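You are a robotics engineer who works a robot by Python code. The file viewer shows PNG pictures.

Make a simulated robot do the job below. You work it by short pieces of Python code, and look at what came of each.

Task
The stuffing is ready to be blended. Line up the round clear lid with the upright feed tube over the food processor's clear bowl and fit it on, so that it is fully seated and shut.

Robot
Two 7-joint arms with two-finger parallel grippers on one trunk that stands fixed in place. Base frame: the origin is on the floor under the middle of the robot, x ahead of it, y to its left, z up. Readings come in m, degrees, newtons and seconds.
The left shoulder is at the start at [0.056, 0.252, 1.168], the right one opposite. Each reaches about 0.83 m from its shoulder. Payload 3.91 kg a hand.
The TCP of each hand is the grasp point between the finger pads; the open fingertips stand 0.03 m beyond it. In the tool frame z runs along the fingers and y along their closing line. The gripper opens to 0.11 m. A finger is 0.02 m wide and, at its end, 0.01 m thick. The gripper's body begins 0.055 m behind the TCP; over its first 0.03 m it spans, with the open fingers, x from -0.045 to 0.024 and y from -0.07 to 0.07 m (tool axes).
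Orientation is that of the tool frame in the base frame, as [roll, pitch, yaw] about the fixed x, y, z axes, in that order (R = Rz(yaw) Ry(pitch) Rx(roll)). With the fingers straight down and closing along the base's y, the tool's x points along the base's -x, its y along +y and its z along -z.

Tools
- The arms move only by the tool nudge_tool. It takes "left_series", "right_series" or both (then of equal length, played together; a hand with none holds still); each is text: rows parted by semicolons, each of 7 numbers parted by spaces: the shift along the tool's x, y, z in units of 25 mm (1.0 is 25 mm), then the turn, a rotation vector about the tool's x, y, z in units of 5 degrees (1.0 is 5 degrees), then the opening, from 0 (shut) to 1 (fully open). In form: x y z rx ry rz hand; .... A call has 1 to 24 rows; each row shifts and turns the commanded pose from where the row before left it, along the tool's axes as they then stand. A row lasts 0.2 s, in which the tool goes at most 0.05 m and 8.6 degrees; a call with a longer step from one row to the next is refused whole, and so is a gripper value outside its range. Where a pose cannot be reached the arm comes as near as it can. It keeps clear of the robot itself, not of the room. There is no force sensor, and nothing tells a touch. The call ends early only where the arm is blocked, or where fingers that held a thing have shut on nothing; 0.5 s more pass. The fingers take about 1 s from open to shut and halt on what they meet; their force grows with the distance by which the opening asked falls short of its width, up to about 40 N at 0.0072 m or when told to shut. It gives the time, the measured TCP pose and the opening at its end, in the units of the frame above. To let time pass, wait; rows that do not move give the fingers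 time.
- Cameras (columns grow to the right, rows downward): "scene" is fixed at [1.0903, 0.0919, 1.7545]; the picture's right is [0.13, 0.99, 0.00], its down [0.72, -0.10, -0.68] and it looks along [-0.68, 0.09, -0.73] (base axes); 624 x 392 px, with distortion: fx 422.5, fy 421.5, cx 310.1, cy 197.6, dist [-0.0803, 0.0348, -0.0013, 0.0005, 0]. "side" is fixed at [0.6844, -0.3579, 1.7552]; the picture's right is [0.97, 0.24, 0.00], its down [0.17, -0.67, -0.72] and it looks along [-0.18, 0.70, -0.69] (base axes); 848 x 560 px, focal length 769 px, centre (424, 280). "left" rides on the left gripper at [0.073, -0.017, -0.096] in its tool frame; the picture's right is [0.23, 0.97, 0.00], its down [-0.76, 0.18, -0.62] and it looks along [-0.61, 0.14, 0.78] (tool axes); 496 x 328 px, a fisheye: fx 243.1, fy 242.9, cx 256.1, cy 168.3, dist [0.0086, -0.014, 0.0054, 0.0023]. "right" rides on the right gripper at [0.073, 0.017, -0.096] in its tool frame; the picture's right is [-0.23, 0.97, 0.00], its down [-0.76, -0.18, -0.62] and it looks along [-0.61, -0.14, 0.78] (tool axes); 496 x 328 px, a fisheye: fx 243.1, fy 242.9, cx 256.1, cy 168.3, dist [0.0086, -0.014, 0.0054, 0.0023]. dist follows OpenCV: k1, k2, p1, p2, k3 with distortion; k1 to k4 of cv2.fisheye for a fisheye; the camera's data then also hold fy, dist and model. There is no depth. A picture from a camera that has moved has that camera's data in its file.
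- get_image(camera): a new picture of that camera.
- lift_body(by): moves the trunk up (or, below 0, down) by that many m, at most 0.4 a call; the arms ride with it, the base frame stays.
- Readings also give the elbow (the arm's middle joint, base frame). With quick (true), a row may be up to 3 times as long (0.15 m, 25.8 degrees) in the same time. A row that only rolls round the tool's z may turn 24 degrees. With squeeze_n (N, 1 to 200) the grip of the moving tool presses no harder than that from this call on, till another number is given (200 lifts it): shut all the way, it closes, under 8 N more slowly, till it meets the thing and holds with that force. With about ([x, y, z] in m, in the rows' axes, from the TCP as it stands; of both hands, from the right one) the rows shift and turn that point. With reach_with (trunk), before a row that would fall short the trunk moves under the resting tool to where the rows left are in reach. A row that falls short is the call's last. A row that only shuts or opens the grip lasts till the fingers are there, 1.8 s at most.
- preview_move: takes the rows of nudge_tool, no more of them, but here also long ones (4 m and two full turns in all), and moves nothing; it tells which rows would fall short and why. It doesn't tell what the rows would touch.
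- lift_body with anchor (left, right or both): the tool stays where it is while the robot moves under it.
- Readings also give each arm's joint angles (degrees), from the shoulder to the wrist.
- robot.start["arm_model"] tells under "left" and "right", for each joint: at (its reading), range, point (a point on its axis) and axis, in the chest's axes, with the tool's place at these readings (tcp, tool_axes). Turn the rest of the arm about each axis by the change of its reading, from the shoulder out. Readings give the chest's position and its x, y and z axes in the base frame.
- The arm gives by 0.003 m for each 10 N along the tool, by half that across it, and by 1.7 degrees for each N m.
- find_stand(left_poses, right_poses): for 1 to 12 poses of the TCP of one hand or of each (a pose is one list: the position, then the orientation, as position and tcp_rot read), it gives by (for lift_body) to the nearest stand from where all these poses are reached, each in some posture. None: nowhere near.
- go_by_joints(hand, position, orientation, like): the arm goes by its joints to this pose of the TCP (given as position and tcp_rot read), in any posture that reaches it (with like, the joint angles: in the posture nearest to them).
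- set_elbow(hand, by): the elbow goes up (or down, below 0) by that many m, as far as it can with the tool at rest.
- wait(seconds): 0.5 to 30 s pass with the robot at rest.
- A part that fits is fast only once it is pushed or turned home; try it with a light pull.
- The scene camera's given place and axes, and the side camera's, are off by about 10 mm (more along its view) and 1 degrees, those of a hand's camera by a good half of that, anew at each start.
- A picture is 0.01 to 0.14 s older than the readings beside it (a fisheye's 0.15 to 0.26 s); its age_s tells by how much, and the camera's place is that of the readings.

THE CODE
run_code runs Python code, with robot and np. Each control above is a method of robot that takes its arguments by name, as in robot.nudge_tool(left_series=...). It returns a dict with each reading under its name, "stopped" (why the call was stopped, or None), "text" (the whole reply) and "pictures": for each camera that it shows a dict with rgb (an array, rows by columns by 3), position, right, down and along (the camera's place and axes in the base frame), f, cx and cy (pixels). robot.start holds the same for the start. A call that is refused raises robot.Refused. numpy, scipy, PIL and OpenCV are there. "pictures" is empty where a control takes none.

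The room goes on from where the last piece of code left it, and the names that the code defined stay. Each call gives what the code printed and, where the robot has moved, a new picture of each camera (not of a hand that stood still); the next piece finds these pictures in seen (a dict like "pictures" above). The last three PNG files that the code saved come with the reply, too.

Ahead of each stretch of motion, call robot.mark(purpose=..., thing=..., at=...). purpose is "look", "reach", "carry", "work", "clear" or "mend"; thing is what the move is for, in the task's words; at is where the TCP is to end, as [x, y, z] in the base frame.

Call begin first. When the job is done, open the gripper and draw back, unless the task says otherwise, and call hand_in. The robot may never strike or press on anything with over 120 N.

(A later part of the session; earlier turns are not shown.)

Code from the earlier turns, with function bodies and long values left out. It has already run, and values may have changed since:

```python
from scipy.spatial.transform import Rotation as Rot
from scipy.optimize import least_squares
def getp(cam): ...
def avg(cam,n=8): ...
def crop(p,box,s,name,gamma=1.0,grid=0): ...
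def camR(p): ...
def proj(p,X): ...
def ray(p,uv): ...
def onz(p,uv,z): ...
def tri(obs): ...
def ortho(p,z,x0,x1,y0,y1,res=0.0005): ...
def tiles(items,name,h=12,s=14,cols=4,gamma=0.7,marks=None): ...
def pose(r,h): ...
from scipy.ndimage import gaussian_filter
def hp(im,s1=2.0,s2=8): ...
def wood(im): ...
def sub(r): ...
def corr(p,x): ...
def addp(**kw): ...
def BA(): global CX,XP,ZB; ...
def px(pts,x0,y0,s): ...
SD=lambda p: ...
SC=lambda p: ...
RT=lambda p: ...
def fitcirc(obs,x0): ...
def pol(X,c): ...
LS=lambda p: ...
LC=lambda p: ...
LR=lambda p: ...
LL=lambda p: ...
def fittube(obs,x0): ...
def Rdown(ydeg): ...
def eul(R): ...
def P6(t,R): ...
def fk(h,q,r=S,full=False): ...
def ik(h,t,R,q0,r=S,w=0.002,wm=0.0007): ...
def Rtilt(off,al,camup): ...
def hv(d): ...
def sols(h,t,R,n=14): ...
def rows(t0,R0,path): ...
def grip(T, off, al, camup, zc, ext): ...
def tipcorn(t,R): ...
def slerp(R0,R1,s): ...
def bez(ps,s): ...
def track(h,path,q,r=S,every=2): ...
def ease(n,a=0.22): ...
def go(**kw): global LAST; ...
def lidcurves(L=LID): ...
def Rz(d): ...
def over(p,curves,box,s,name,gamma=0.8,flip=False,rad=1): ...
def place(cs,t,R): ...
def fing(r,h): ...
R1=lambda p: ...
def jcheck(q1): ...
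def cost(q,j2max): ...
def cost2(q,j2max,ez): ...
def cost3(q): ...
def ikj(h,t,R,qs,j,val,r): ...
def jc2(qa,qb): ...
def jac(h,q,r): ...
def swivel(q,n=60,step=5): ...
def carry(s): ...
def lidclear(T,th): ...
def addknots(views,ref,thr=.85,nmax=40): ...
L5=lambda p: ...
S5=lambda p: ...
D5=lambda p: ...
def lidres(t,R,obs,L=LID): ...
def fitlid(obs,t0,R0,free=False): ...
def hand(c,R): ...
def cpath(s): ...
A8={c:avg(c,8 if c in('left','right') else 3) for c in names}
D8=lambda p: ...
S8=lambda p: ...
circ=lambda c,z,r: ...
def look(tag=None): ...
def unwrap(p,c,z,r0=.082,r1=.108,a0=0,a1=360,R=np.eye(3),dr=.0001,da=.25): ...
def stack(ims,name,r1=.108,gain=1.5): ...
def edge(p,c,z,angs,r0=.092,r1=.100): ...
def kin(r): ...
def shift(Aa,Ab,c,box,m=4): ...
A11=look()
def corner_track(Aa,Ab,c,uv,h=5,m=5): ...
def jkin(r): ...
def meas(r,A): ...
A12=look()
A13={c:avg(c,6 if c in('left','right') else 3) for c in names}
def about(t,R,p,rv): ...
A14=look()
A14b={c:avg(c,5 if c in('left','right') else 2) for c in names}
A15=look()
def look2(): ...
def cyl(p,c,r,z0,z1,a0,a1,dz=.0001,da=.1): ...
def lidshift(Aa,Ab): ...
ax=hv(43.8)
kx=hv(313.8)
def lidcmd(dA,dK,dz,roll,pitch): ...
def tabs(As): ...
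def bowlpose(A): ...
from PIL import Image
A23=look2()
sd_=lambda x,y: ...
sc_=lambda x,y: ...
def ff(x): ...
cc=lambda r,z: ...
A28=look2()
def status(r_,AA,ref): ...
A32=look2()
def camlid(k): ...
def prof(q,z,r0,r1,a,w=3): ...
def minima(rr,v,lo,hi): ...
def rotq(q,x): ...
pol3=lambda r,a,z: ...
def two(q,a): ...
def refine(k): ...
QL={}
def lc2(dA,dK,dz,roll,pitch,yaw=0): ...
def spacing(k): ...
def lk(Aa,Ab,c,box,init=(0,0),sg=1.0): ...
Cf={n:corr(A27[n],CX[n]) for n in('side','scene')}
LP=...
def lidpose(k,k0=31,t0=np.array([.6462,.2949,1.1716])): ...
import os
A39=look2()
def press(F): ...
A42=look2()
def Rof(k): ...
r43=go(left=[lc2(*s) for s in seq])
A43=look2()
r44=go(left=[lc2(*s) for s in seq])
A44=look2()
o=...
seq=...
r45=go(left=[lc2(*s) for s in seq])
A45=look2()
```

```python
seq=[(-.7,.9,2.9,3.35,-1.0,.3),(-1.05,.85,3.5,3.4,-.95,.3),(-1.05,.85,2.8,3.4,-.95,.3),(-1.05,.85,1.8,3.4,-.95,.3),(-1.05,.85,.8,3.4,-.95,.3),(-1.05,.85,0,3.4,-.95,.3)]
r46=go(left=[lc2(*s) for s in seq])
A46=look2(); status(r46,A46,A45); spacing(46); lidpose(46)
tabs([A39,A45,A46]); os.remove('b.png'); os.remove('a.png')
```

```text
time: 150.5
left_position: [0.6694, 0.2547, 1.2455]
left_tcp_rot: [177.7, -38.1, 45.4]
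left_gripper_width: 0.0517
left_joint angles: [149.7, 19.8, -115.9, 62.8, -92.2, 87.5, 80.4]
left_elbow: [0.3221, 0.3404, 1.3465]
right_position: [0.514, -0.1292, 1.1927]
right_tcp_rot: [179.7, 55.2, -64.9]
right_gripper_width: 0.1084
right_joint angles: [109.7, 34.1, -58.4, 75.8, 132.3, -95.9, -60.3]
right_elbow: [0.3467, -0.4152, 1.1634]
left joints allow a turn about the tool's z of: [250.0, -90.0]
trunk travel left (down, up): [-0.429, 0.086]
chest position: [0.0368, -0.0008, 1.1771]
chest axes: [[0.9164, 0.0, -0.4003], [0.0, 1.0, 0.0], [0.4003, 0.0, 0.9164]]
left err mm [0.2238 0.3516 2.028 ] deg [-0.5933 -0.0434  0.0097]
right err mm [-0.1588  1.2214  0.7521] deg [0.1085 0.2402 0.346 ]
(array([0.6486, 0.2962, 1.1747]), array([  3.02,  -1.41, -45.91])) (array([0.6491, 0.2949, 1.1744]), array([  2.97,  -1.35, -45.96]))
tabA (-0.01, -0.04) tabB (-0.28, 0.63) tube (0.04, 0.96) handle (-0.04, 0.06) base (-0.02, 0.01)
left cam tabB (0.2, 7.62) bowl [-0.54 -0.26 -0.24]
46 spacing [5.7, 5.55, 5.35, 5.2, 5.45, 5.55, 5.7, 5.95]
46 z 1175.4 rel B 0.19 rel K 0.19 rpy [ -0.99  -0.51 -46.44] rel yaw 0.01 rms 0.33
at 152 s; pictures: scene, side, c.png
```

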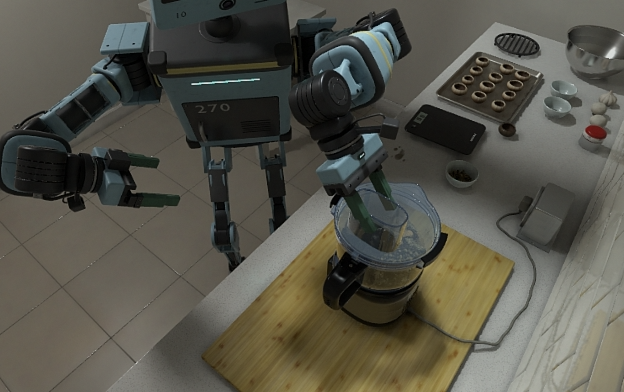

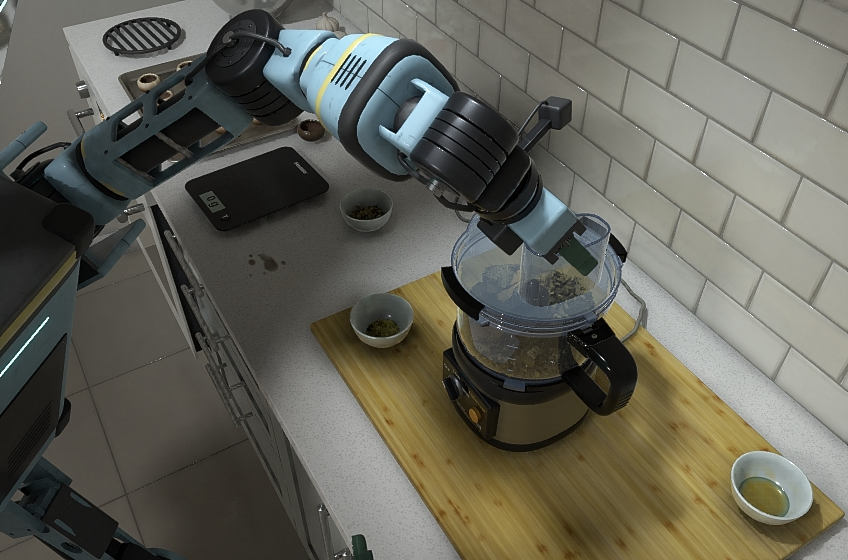

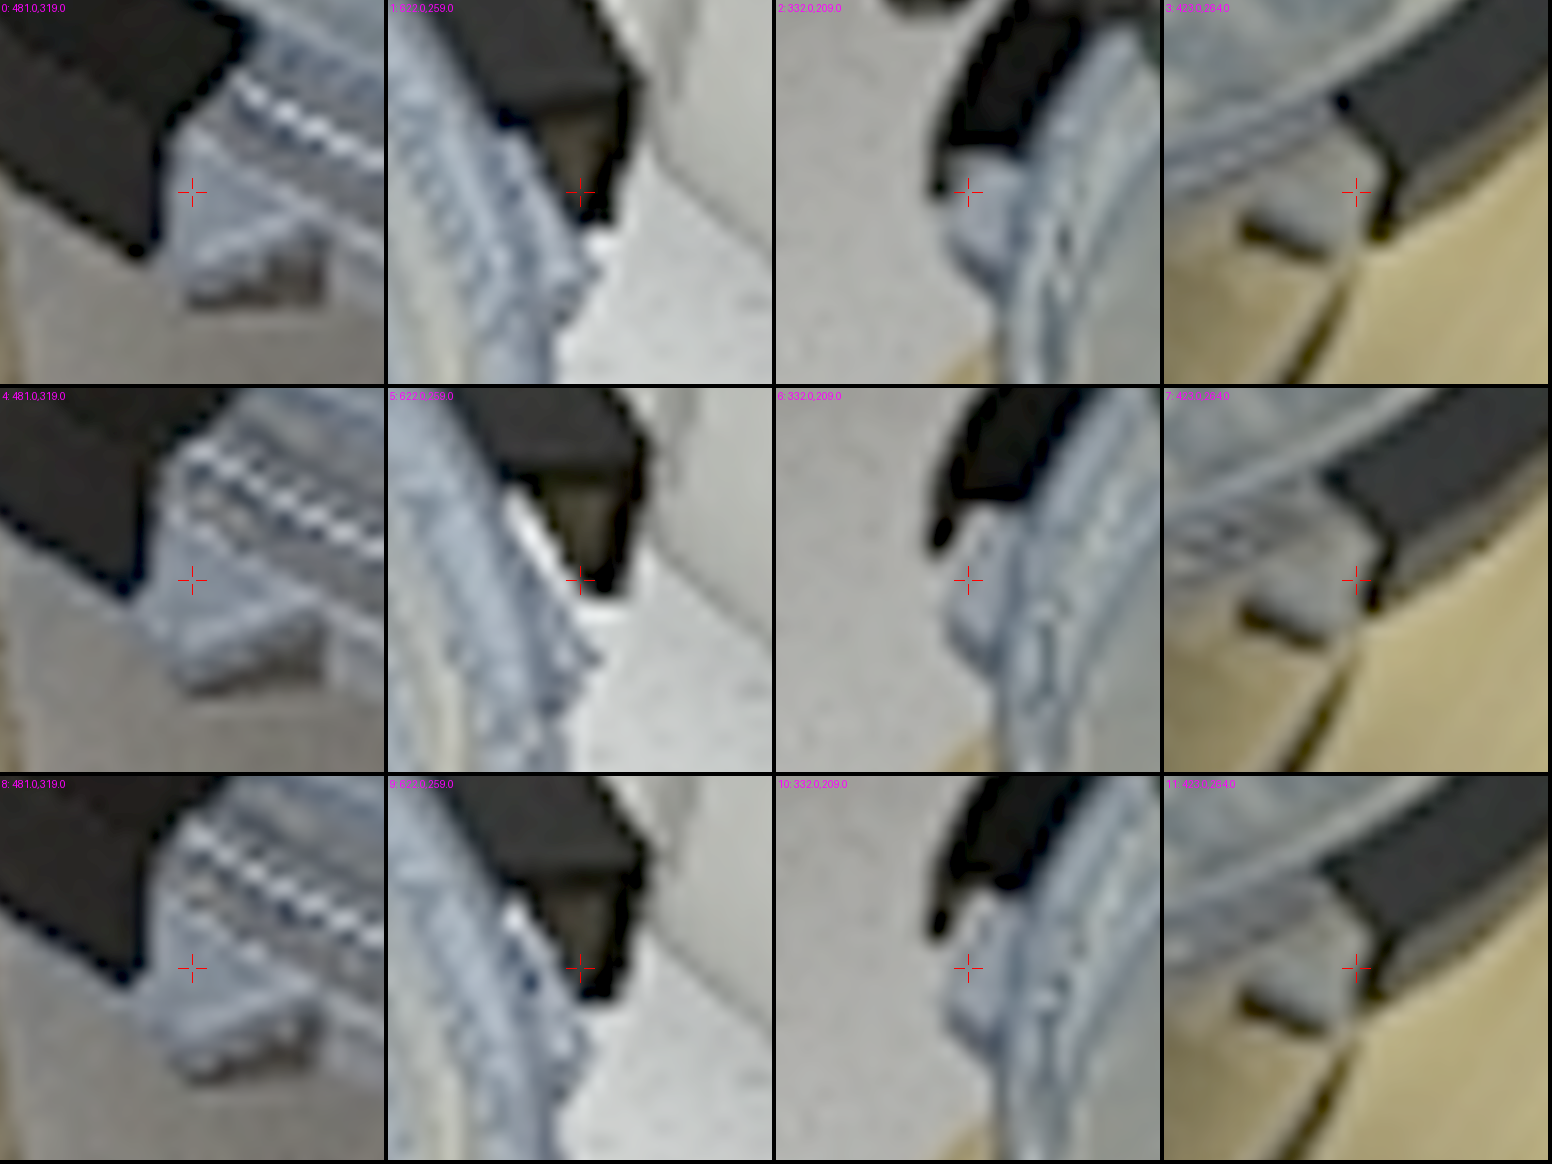

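```python
seq=[(-1.2,.9,2.5,3.6,-.9,.3),(-1.5,1.0,5,3.9,-.8,.3),(-1.65,1.05,6.5,4.0,-.75,.3),(-1.65,1.05,6.5,4.0,-.75,.3),(-1.65,1.05,5.8,4.0,-.75,.3),(-1.65,1.05,5.0,4.0,-.75,.3)]
robot.mark(purpose='mend',thing='round clear lid',at=[float(v) for v in lc2(*seq[-1])[0]])
r47=go(left=[lc2(*s) for s in seq])
A47=look2(); status(r47,A47,A45); spacing(47); lidpose(47)
tabs([A39,A45,A47]); os.remove('b.png'); os.remove('a.png'); os.remove('c.png')
```

```text
time: 154.0
left_position: [0.6708, 0.2532, 1.2478]
left_tcp_rot: [178.5, -39.0, 44.9]
left_gripper_width: 0.0516
left_joint angles: [149.8, 19.2, -116.2, 62.3, -92.8, 87.8, 80.2]
left_elbow: [0.3234, 0.338, 1.3472]
right_position: [0.5142, -0.1291, 1.1928]
right_tcp_rot: [179.7, 55.2, -64.9]
right_gripper_width: 0.1084
right_joint angles: [109.7, 34.1, -58.4, 75.8, 132.3, -95.9, -60.3]
right_elbow: [0.3467, -0.4152, 1.1634]
left joints allow a turn about the tool's z of: [250.0, -90.0]
trunk travel left (down, up): [-0.429, 0.086]
chest position: [0.0371, -0.0007, 1.177]
chest axes: [[0.9163, 0.0, -0.4005], [0.0, 1.0, -0.0001], [0.4005, 0.0, 0.9163]]
left err mm [ 1.4703 -0.6104 -0.3723] deg [-0.075   0.0572 -0.004 ]
right err mm [0.0412 1.3214 0.8521] deg [0.1085 0.2402 0.346 ]
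(array([0.6502, 0.296 , 1.1778]), array([  3.91,  -0.76, -45.93])) (array([0.6503, 0.296 , 1.1778]), array([  3.92,  -0.77, -45.8 ]))
tabA (0.91, -1.76) tabB (0.36, 0.24) tube (1.49, -1.12) handle (-0.08, 0.08) base (-0.02, 0.01)
left cam tabB (0.15, 7.95) bowl [-0.59 -0.3  -0.24]
47 spacing [9.1, 4.7, 4.8, 4.75, 7.8, 7.45, 7.25, 6.95]
47 z 1178.76 rel B 0.91 rel K 1.04 rpy [ -0.22  -0.05 -46.36] rel yaw 0.08 rms 0.56
at 154 s; pictures: scene, side
```

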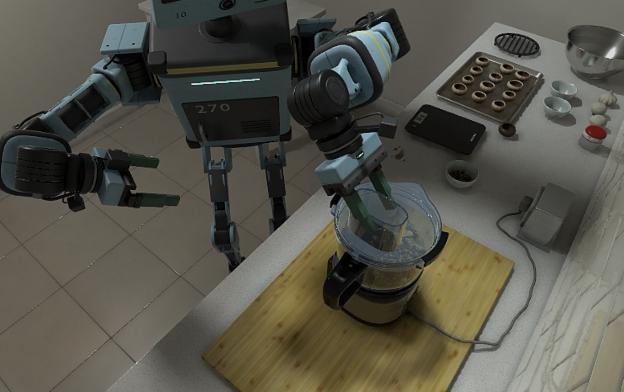

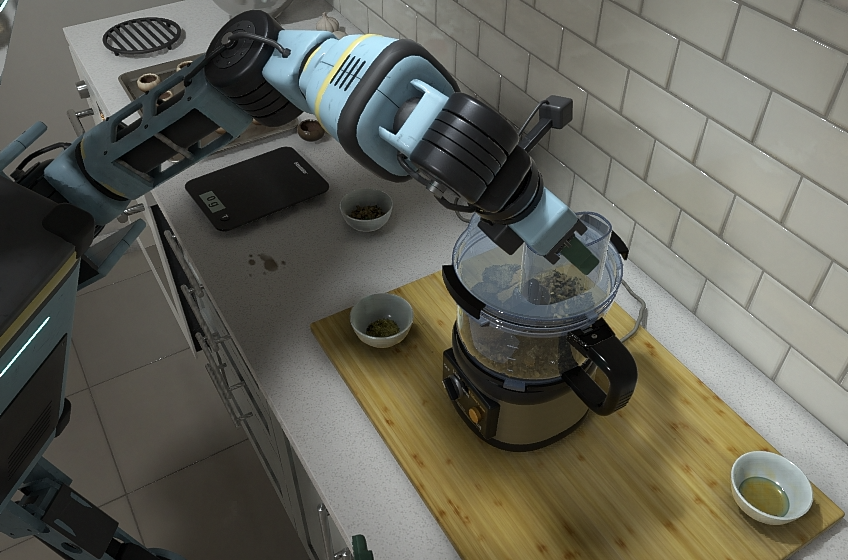

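```python
q39=QL[39]
HP=[(pol3(.106,70,0),6),(pol3(.106,110,0),6),(pol3(.107,90,0),5),(pol3(.113,181,-.001),4),(pol3(.104,169,-.001),4),(pol3(.104,194,-.001),4)]
for uv in [(263,52),(230,72),(300,72),(314,110),(208,150),(206,195),(297,203)]: HP.append((np.ravel(onz(q39,np.array(uv,float),.07)),4))
def slip(k):
    AA=globals()['A%d'%k]; sl=shift(A39,AA,'left',(170,14,262,40),12); ob=[]
    for X,h_ in HP:
        uv=proj(q39,X)[0]; u,v=np.round(uv).astype(int); box=(u-h_,v-h_,u+h_+1,v+h_+1)
        if v-h_<15: 
            pad=lambda B:{'left':{'flt':np.pad(B['left']['flt'],((20,0),(0,0),(0,0)),'edge')}}
            d=lk(pad(A39),pad(AA),'left',(box[0],box[1]+20,box[2],box[3]+20),np.array(sl)+.01)
        else: d=lk(A39,AA,'left',box,(np.array(sl) if X[2]<.03 else np.zeros(2))+.01)
        g=np.array(np.gradient(gaussian_filter(A39['left']['flt'].mean(2),1)[box[1]:box[3],box[0]:box[2]]))[::-1].reshape(2,-1); w,V=np.linalg.eigh(g@g.T); W=(V*np.sqrt(w/w.max())).T
        ob.append((X,uv+d,W))
    s=least_squares(lambda x:np.concatenate([W@(proj(q39,Rot.from_rotvec(np.radians(x[:3])).apply(X)+x[3:]/1000)[0]-uv) for X,uv,W in ob]),np.zeros(6),loss='soft_l1',f_scale=.1)
    print(k,'slip rpy',np.round(s.x[:3],2),'centre K,B,z',np.round(s.x[3:],2),'rms',round(np.std(s.fun),2)); return s.x
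for k_ in (32,40,41,42,43,45,46,47): slip(k_)
LP2=LP+[('scene',pol3(.110,181,0),5),('scene',np.array([.03,-.045,.07]),4),('side',np.array([.062,-.035,0]),6),('side',pol3(.107,-90,-.014),4)]
def lidfree(k,k0=39,t0=np.array([.6463,.2952,1.17265])):
    Aa,Ab=globals()['A%d'%k0],globals()['A%d'%k]; Ra,Rb=Rof(k0),Rof(k); ra,rb=globals()['r%d'%k0],globals()['r%d'%k]; t=t0+(kin(rb)[0]+jkin(rb)[0]-kin(ra)[0]-jkin(ra)[0])*[0,0,.5]; e0=np.array(eul(Rb)); x=np.r_[t*1000,e0]
    for it in range(3):
        ob=[]; Rb=Rot.from_euler('xyz',x[3:],degrees=True).as_matrix(); t=x[:3]/1000
        for c,X,h_ in LP2:
            uv=proj(Cf[c],t0+Ra@X)[0]; u,v=np.round(uv).astype(int); ini=proj(Cf[c],t+Rb@X)[0]-uv; box=(u-h_,v-h_,u+h_+1,v+h_+1)
            g=np.array(np.gradient(gaussian_filter(Aa[c]['flt'].mean(2),1)[box[1]:box[3],box[0]:box[2]]))[::-1].reshape(2,-1); w,V=np.linalg.eigh(g@g.T); W=(V*np.sqrt(w/w.max())).T
            ob.append((c,X,uv+lk(Aa,Ab,c,box,ini+.01),W))
        s=least_squares(lambda x:np.r_[np.concatenate([W@(proj(Cf[c],x[:3]/1000+Rot.from_euler('xyz',x[3:],degrees=True).apply(X))[0]-uv) for c,X,uv,W in ob]),(x[3:]-e0)*.1],x,loss='soft_l1',f_scale=.12); x=s.x
    d=x[:2]-t0[:2]*1000
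    print(k,'z',round(x[2],2),'dB',round(d@ax[:2],2),'dK',round(d@kx[:2],2),'rpy',np.round(x[3:],2),'(prior',np.round(e0,2),') rms',round(np.std(s.fun),2)); return x
for k_ in (32,36,40,42,43,45,46,47): lidfree(k_)
```

```text
32 slip rpy [ 0.05  0.15 -0.05] centre K,B,z [-0.17  0.23 -0.14] rms 0.19
40 slip rpy [ 0.05 -0.05  0.03] centre K,B,z [ 0.09 -0.03 -0.04] rms 0.11
41 slip rpy [-0.43  0.65 -0.04] centre K,B,z [-0.69 -0.93  1.09] rms 0.23
42 slip rpy [-0.25  0.48  0.11] centre K,B,z [-0.6  -0.32  0.67] rms 0.16
43 slip rpy [-0.29  0.54  0.06] centre K,B,z [-0.66 -0.27  0.63] rms 0.22
45 slip rpy [-0.35  0.57  0.03] centre K,B,z [-0.67 -0.22  0.57] rms 0.4
46 slip rpy [-1.09  0.44 -0.26] centre K,B,z [-0.57 -0.61  0.44] rms 0.42
47 slip rpy [-0.99  0.17 -0.31] centre K,B,z [-0.24 -1.    0.38] rms 0.28
32 z 1171.45 dB -0.12 dK -1.0 rpy [  0.59  -0.54 -47.01] (prior [  0.6   -0.3  -47.04] ) rms 0.22
36 z 1172.78 dB 0.61 dK 0.6 rpy [ -0.07  -0.23 -46.32] (prior [ -0.07  -0.33 -46.51] ) rms 0.1
40 z 1172.45 dB -0.02 dK -0.14 rpy [  0.01   0.21 -45.95] (prior [  0.05   0.46 -45.96] ) rms 0.04
42 z 1175.45 dB -0.15 dK 0.37 rpy [ -0.08  -0.06 -45.92] (prior [  0.06   0.29 -45.93] ) rms 0.17
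43 z 1172.8 dB -0.33 dK 0.44 rpy [  0.05  -0.22 -46.54] (prior [  0.28   0.34 -46.56] ) rms 0.06
45 z 1176.2 dB -0.52 dK 0.2 rpy [ -0.39  -0.69 -46.4 ] (prior [ -0.17  -0.31 -46.46] ) rms 0.13
46 z 1175.47 dB -0.49 dK 0.09 rpy [ -0.87  -0.86 -46.53] (prior [ -0.99  -0.51 -46.44] ) rms 0.14
47 z 1178.27 dB 0.3 dK 1.05 rpy [ -0.51  -0.47 -46.77] (prior [ -0.22  -0.05 -46.36] ) rms 0.17
at 154 s; pictures: none, as the robot has not moved
```

```python
seq=[(-1.6,.5,5.3,4.25,-.5,.45),(-1.6,.1,5.2,4.45,-.3,.55),(-1.6,.1,4.4,4.45,-.3,.55),(-1.65,.1,3.4,4.45,-.3,.55),(-1.7,.1,2.4,4.45,-.3,.55),(-1.7,.1,1.6,4.45,-.3,.55)]
robot.mark(purpose='carry',thing='round clear lid',at=[float(v) for v in lc2(*seq[-1])[0]])
r48=go(left=[lc2(*s) for s in seq])
A48=look2(); status(r48,A48,A47); spacing(48); lidfree(48); slip(48)
os.remove('b.png'); os.remove('a.png'); os.remove('c.png')
```

```text
time: 155.6
left_position: [0.6685, 0.2533, 1.2432]
left_tcp_rot: [179.1, -39.7, 44.6]
left_gripper_width: 0.0516
left_joint angles: [149.7, 19.4, -116.6, 63.7, -93.5, 87.6, 81.2]
left_elbow: [0.3254, 0.337, 1.3474]
right_position: [0.5142, -0.1291, 1.1927]
right_tcp_rot: [179.7, 55.2, -64.9]
right_gripper_width: 0.1084
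right_joint angles: [109.7, 34.1, -58.4, 75.8, 132.3, -95.9, -60.3]
right_elbow: [0.3467, -0.4152, 1.1634]
left joints allow a turn about the tool's z of: [250.0, -90.0]
trunk travel left (down, up): [-0.429, 0.086]
chest position: [0.037, -0.0008, 1.177]
chest axes: [[0.9163, 0.0, -0.4005], [0.0, 1.0, 0.0], [0.4005, 0.0, 0.9163]]
left err mm [-0.3837 -0.4071 -1.1093] deg [ 0.1115 -0.1031 -0.1924]
right err mm [0.0412 1.3214 0.7521] deg [0.1085 0.2402 0.346 ]
(array([0.648 , 0.2971, 1.1737]), array([  4.6 ,  -0.29, -45.85])) (array([0.6497, 0.2961, 1.173 ]), array([  4.58,  -0.34, -45.85]))
tabA (-0.58, 2.62) tabB (-0.15, 0.6) tube (-1.32, 2.36) handle (0.02, 0.0) base (-0.01, 0.01)
left cam tabB (0.22, 7.93) bowl [-0.58 -0.28 -0.25]
48 spacing [7.25, 7.2, 7.3, 7.25, 7.0, 6.6, 6.4, 5.95]
48 z 1174.04 dB 0.29 dK 0.22 rpy [  0.29   0.13 -46.7 ] (prior [  0.46   0.41 -46.35] ) rms 0.13
48 slip rpy [-0.94  0.07 -0.35] centre K,B,z [-0.07 -1.32  0.7 ] rms 0.34
at 156 s; pictures: scene, left, side
```

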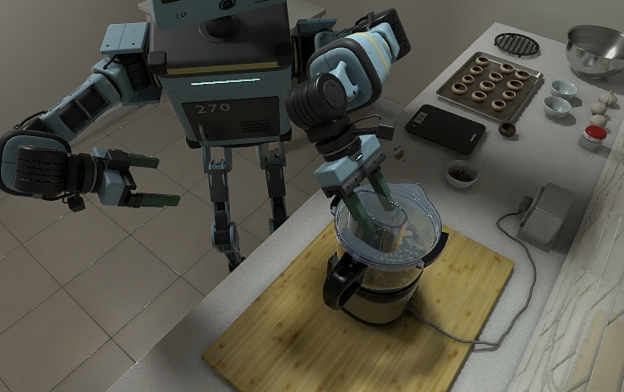

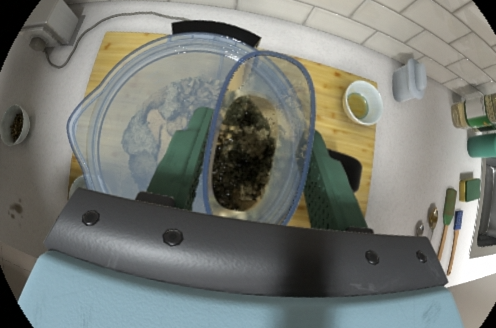

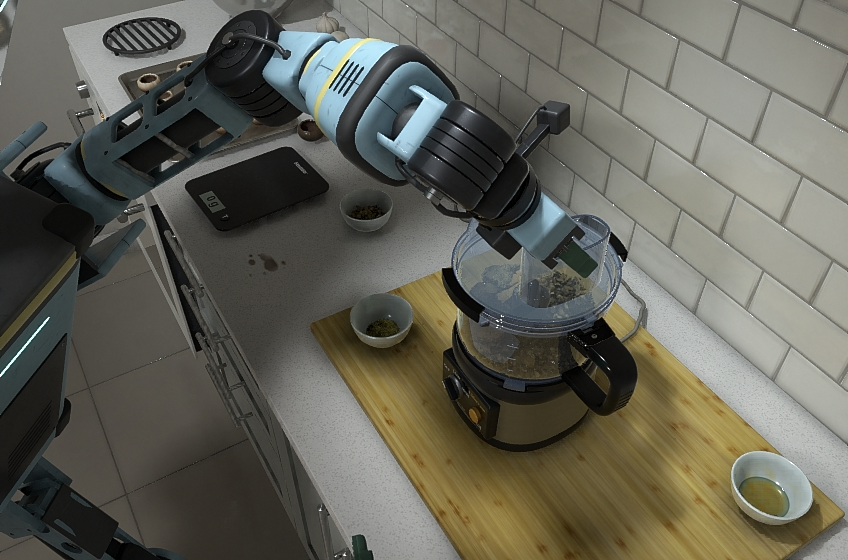

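```python
def press(F): return lc2(-1.35-.072*F,.1,-.3-.258*F,4.25-.008*F,-.4-.015*F,.6)
robot.mark(purpose='work',thing='round clear lid',at=[float(v) for v in lc2(-1.35,.1,-6.5,4.25,-.4,.6)[0]])
r49=go(left=[lc2(-1.35,.1,.8,4.3,-.4,.6)]+[press(F) for F in (2,10,19,28,35)])
A49=look2(); status(r49,A49,A48); spacing(49); lidfree(49)
tabs([A39,A48,A49]); os.remove('b.png'); os.remove('a.png')
```

```text
time: 157.4
left_position: [0.6699, 0.253, 1.2418]
left_tcp_rot: [179.5, -39.5, 44.7]
left_gripper_width: 0.0516
left_joint angles: [149.2, 19.1, -116.6, 63.0, -93.5, 87.9, 81.0]
left_elbow: [0.3295, 0.3359, 1.3465]
right_position: [0.5143, -0.1312, 1.1912]
right_tcp_rot: [179.7, 55.2, -64.9]
right_gripper_width: 0.1084
right_joint angles: [109.6, 34.1, -58.4, 75.8, 132.2, -95.9, -60.4]
right_elbow: [0.3467, -0.4152, 1.1634]
left joints allow a turn about the tool's z of: [250.0, -90.0]
trunk travel left (down, up): [-0.429, 0.086]
chest position: [0.0362, -0.0013, 1.1777]
chest axes: [[0.9168, 0.0003, -0.3994], [0.0, 1.0, 0.0007], [0.3994, -0.0007, 0.9168]]
left err mm [-0.4154 -3.3681  7.8166] deg [0.9717 0.351  0.136 ]
right err mm [ 0.1412 -0.7786 -0.7479] deg [0.1085 0.2402 0.346 ]
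(array([0.6487, 0.2967, 1.1725]), array([  4.4 ,   0.02, -45.5 ])) (array([0.6501, 0.2968, 1.17  ]), array([  4.31,   0.08, -45.49]))
tabA (-0.41, 1.28) tabB (-0.29, -0.1) tube (0.04, 1.78) handle (-0.01, -0.0) base (-0.01, 0.01)
left cam tabB (0.12, 8.03) bowl [-0.62 -0.28 -0.25]
49 spacing [5.65, 5.7, 6.2, 6.25, 6.4, 6.25, 6.3, 6.0]
49 z 1172.44 dB -0.28 dK -0.14 rpy [  0.04   0.29 -46.4 ] (prior [  0.18   0.77 -46.  ] ) rms 0.14
at 159 s; pictures: scene, side, c.png
```

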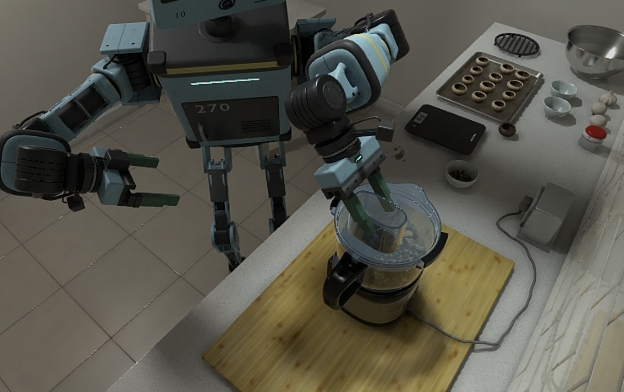

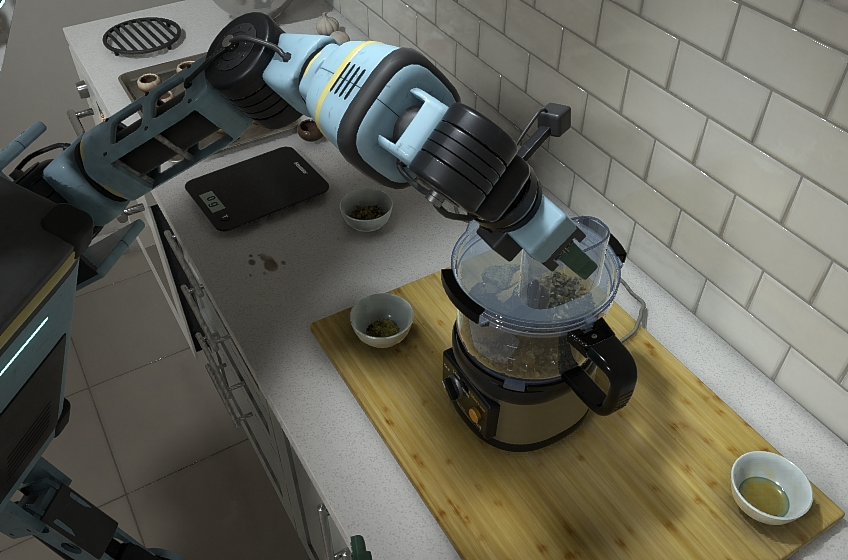

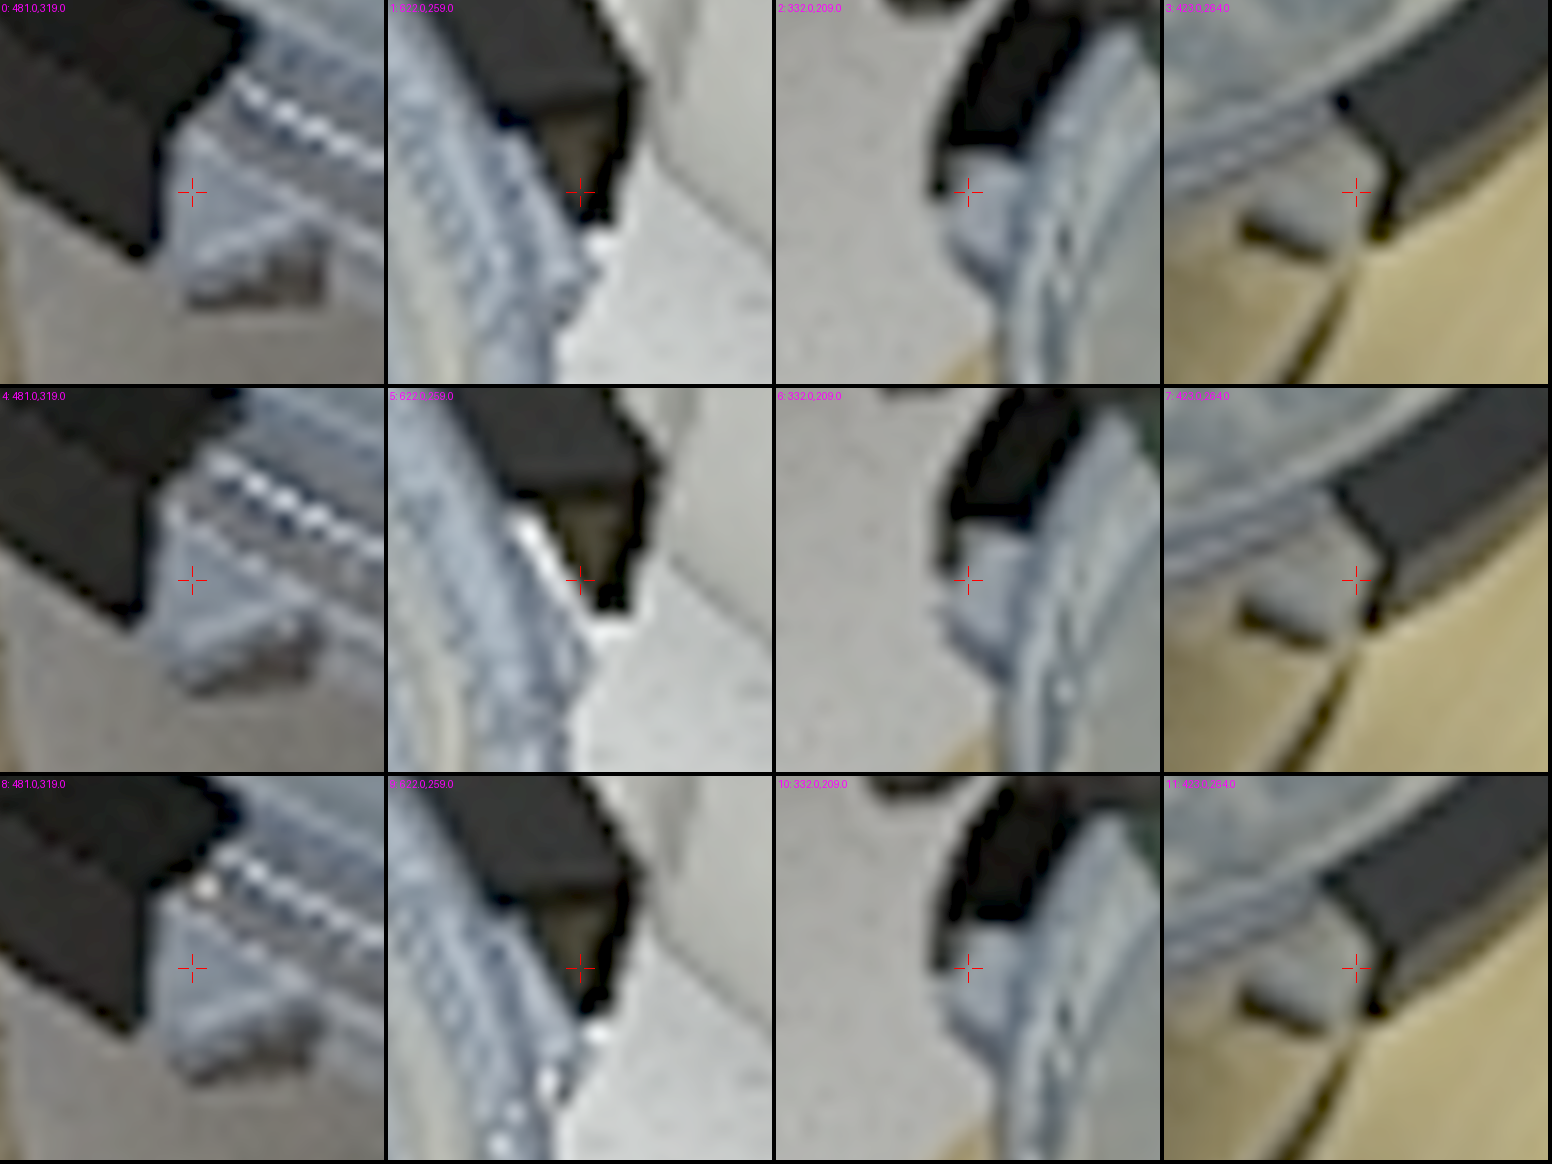

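```python
seq=[press(18),press(4),lc2(-1.1,.2,1.0,4.35,-.4,.6),lc2(-.4,.3,1.8,4.5,-.4,.6),lc2(0,.3,1.6,4.8,-.4,.6),lc2(.1,.3,.6,5.2,-.4,.6),lc2(.1,.3,-.6,5.6,-.4,.6),lc2(0,.3,-1.8,6.0,-.4,.6),lc2(-.2,.3,-2.8,6.3,-.45,.6),lc2(-.4,.3,-3.6,6.45,-.5,.6)]
robot.mark(purpose='mend',thing='round clear lid',at=[float(v) for v in seq[-1][0]])
r50=go(left=seq)
A50=look2(); status(r50,A50,A49); spacing(50); lidfree(50)
tabs([A49,A28,A50]); os.remove('b.png')
```

```text
time: 161.8
left_position: [0.6661, 0.2523, 1.241]
left_tcp_rot: [179.0, -41.5, 44.9]
left_gripper_width: 0.0516
left_joint angles: [150.0, 19.8, -117.0, 66.3, -95.2, 87.4, 83.6]
left_elbow: [0.323, 0.3399, 1.3495]
right_position: [0.5135, -0.1302, 1.1918]
right_tcp_rot: [179.7, 55.2, -64.9]
right_gripper_width: 0.1084
right_joint angles: [109.7, 34.0, -58.4, 75.8, 132.3, -95.9, -60.3]
right_elbow: [0.3467, -0.4152, 1.1634]
left joints allow a turn about the tool's z of: [250.0, -90.0]
trunk travel left (down, up): [-0.429, 0.086]
chest position: [0.0364, 0.0008, 1.1763]
chest axes: [[0.9164, -0.0001, -0.4002], [0.0, 1.0, -0.0002], [0.4002, 0.0002, 0.9164]]
left err mm [0.2302 1.4367 2.3144] deg [ 0.0715  0.1368 -0.0023]
right err mm [-0.6588  0.2214 -0.1479] deg [0.1085 0.2402 0.346 ]
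(array([0.6471, 0.2974, 1.172 ]), array([  6.4 ,  -0.35, -45.63])) (array([0.6487, 0.2956, 1.1707]), array([  6.37,  -0.38, -45.62]))
tabA (-0.65, 2.68) tabB (-0.2, -0.64) tube (-2.2, -1.74) handle (-0.04, 0.05) base (-0.02, 0.01)
left cam tabB (0.17, 8.0) bowl [-0.5   0.02 -0.57]
50 spacing [5.9, 5.7, 5.95, 5.6, 5.55, 5.05, 4.75, 4.4]
50 z 1170.61 dB -0.96 dK -0.41 rpy [  1.69  -0.11 -46.7 ] (prior [  2.22   0.41 -46.12] ) rms 0.36
at 162 s; pictures: scene, side, a.png, c.png
```

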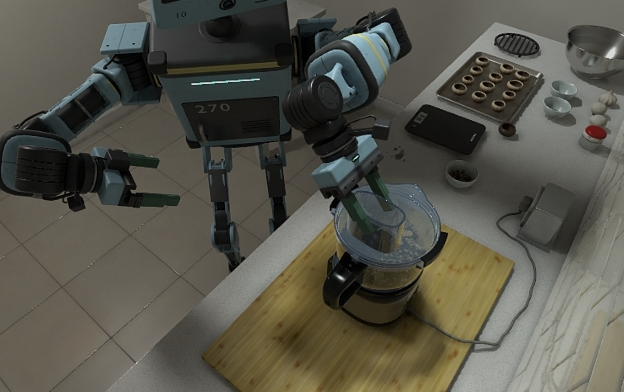

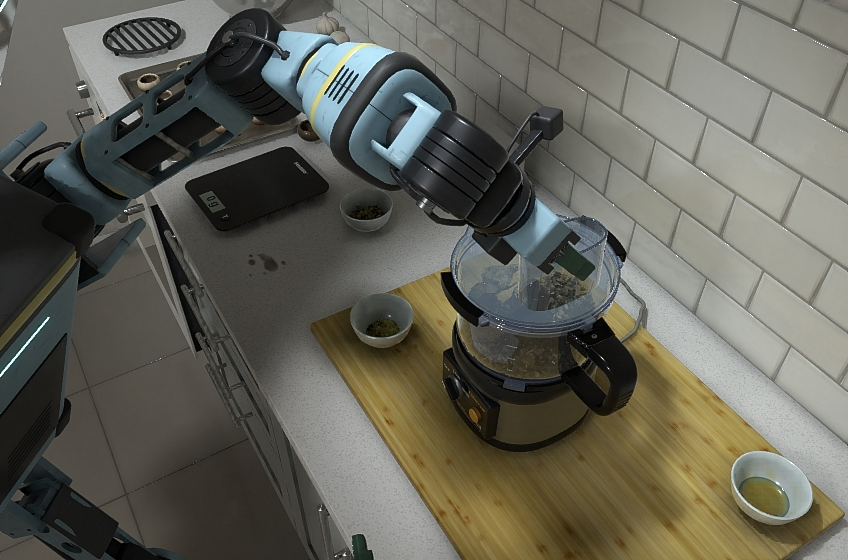

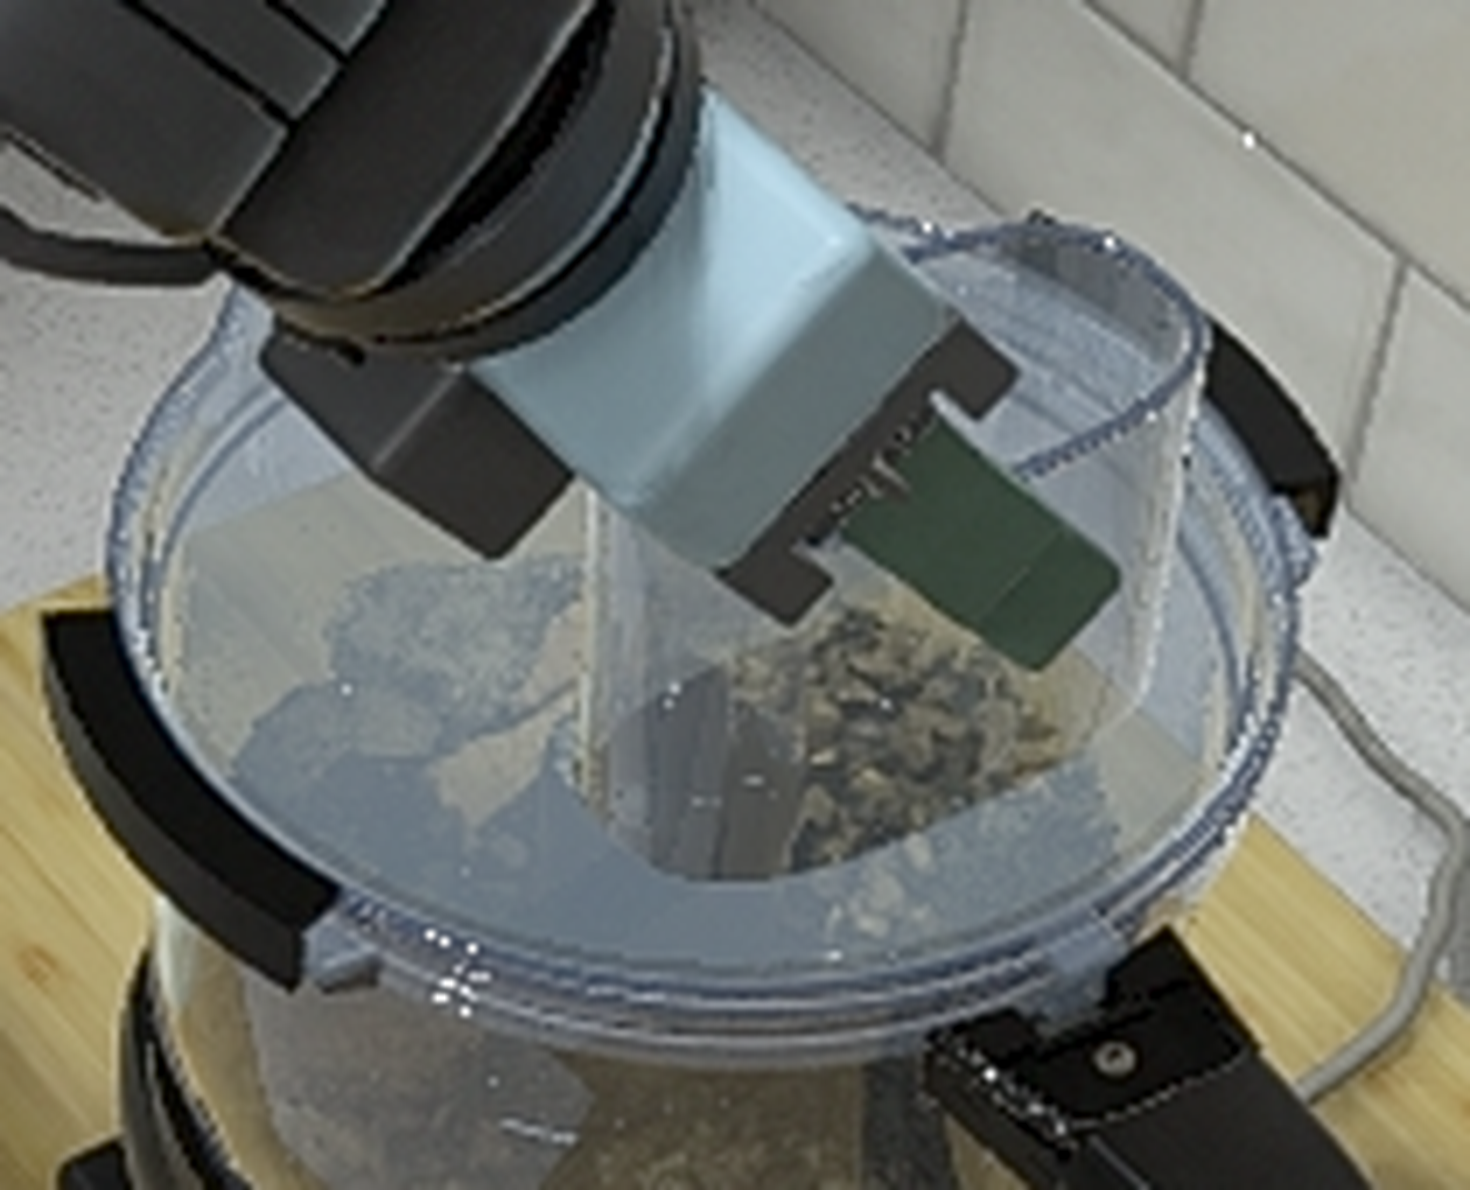

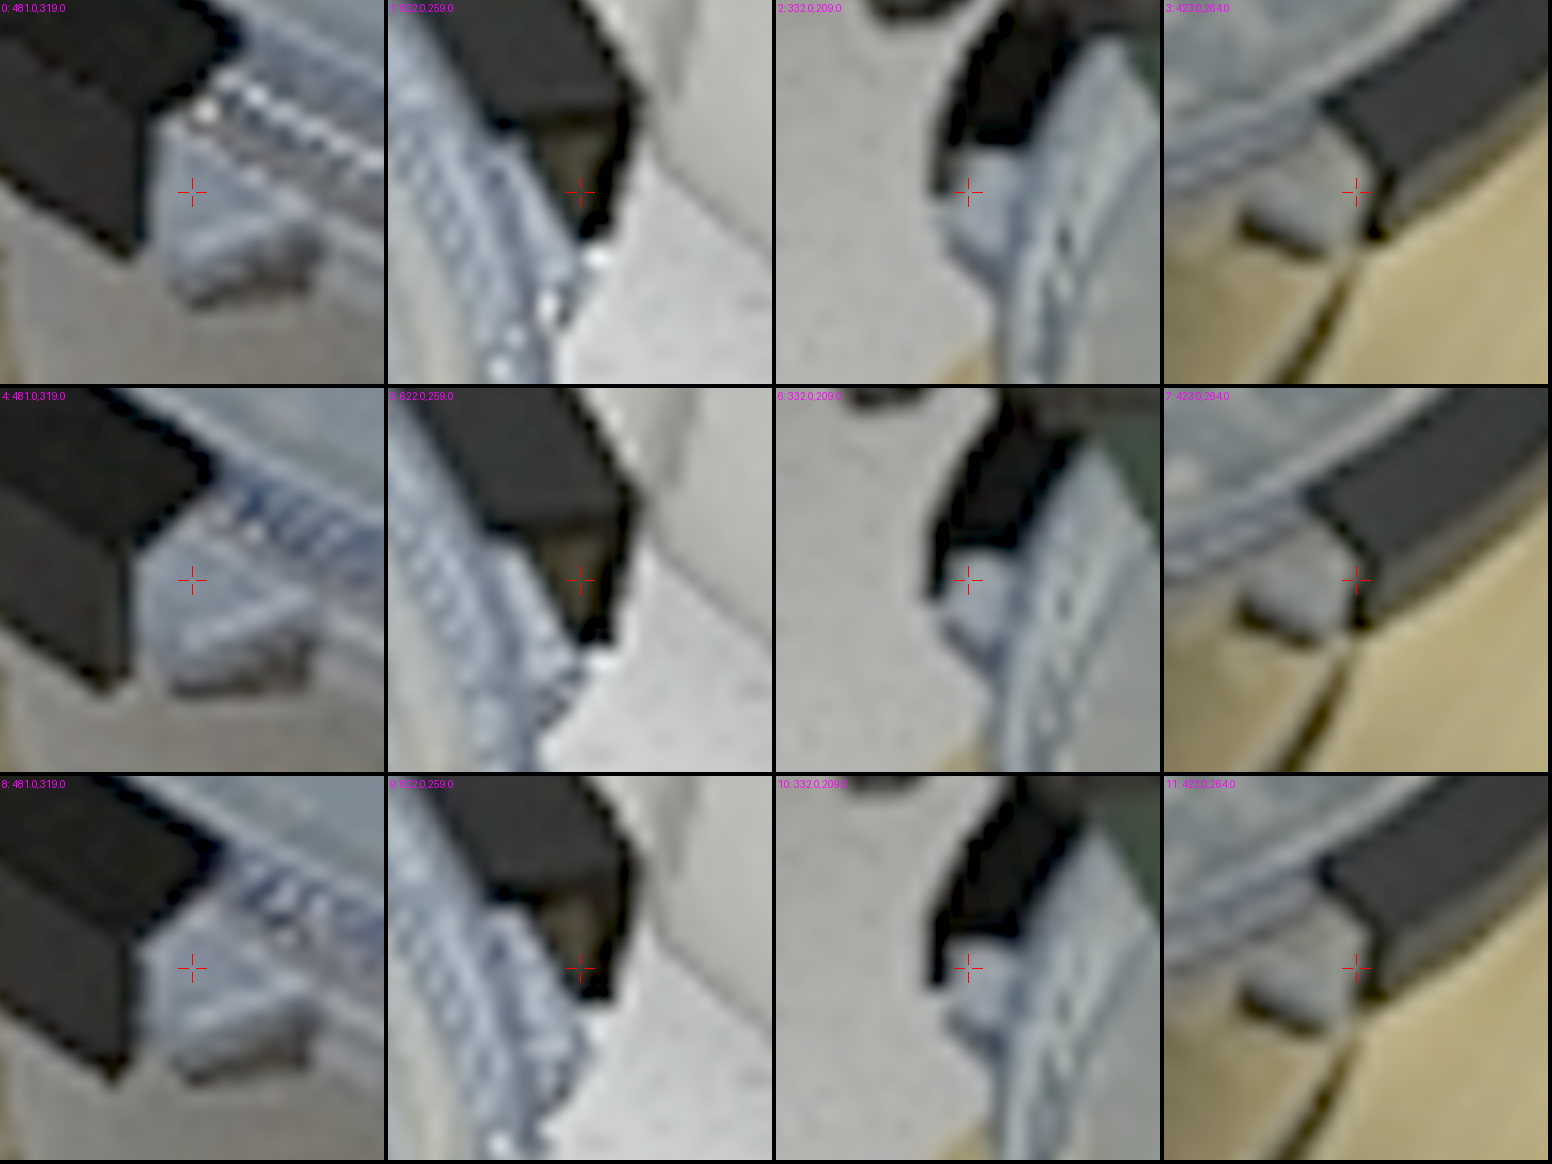

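```python
seq=[(-.8,.3,-4.4,6.5,-.5,.6),(-1.8,.3,-4.9,6.5,-.55,.6),(-2.8,.3,-5.2,6.5,-.55,.6),(-3.7,.3,-5.3,6.4,-.55,.6),(-4.2,.3,-5.3,6.2,-.55,.6)]
robot.mark(purpose='work',thing='round clear lid',at=[float(v) for v in lc2(*seq[-1])[0]])
r51=go(left=[lc2(*s) for s in seq])
A51=look2(); status(r51,A51,A50); spacing(51); lidfree(51)
tabs([A49,A50,A51]); os.remove('b.png'); os.remove('a.png')
```

```text
time: 163.0
left_position: [0.6671, 0.2519, 1.2387]
left_tcp_rot: [179.6, -41.1, 44.5]
left_gripper_width: 0.0516
left_joint angles: [149.6, 19.5, -117.0, 65.3, -94.9, 87.6, 82.7]
left_elbow: [0.3218, 0.3405, 1.3457]
right_position: [0.5132, -0.1303, 1.1915]
right_tcp_rot: [179.7, 55.2, -64.9]
right_gripper_width: 0.1084
right_joint angles: [109.7, 34.0, -58.4, 75.8, 132.2, -95.9, -60.3]
right_elbow: [0.3467, -0.4152, 1.1634]
left joints allow a turn about the tool's z of: [250.0, -90.0]
trunk travel left (down, up): [-0.429, 0.086]
chest position: [0.0358, -0.0016, 1.176]
chest axes: [[0.9166, 0.0002, -0.3999], [0.0, 1.0, 0.0004], [0.3999, -0.0004, 0.9166]]
left err mm [-1.6884 -1.9234  1.5981] deg [ 0.3211  0.5945 -0.0042]
right err mm [-0.9588  0.1214 -0.4479] deg [0.1085 0.2402 0.346 ]
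(array([0.6474, 0.2971, 1.1699]), array([  6.  ,   0.1 , -45.63])) (array([0.6494, 0.2968, 1.1692]), array([  5.92,   0.15, -45.61]))
tabA (0.08, -0.29) tabB (-0.11, 0.58) tube (0.27, 0.88) handle (0.01, -0.0) base (-0.01, 0.01)
left cam tabB (0.76, 8.76) bowl [-0.51  0.   -0.57]
51 spacing [5.7, 5.5, 5.6, 5.6, 5.3, 4.95, 4.75, 4.45]
51 z 1170.02 dB -0.84 dK -0.44 rpy [  1.19   0.28 -46.73] (prior [  1.45   0.86 -46.12] ) rms 0.26
at 163 s; pictures: scene, side, c.png
```

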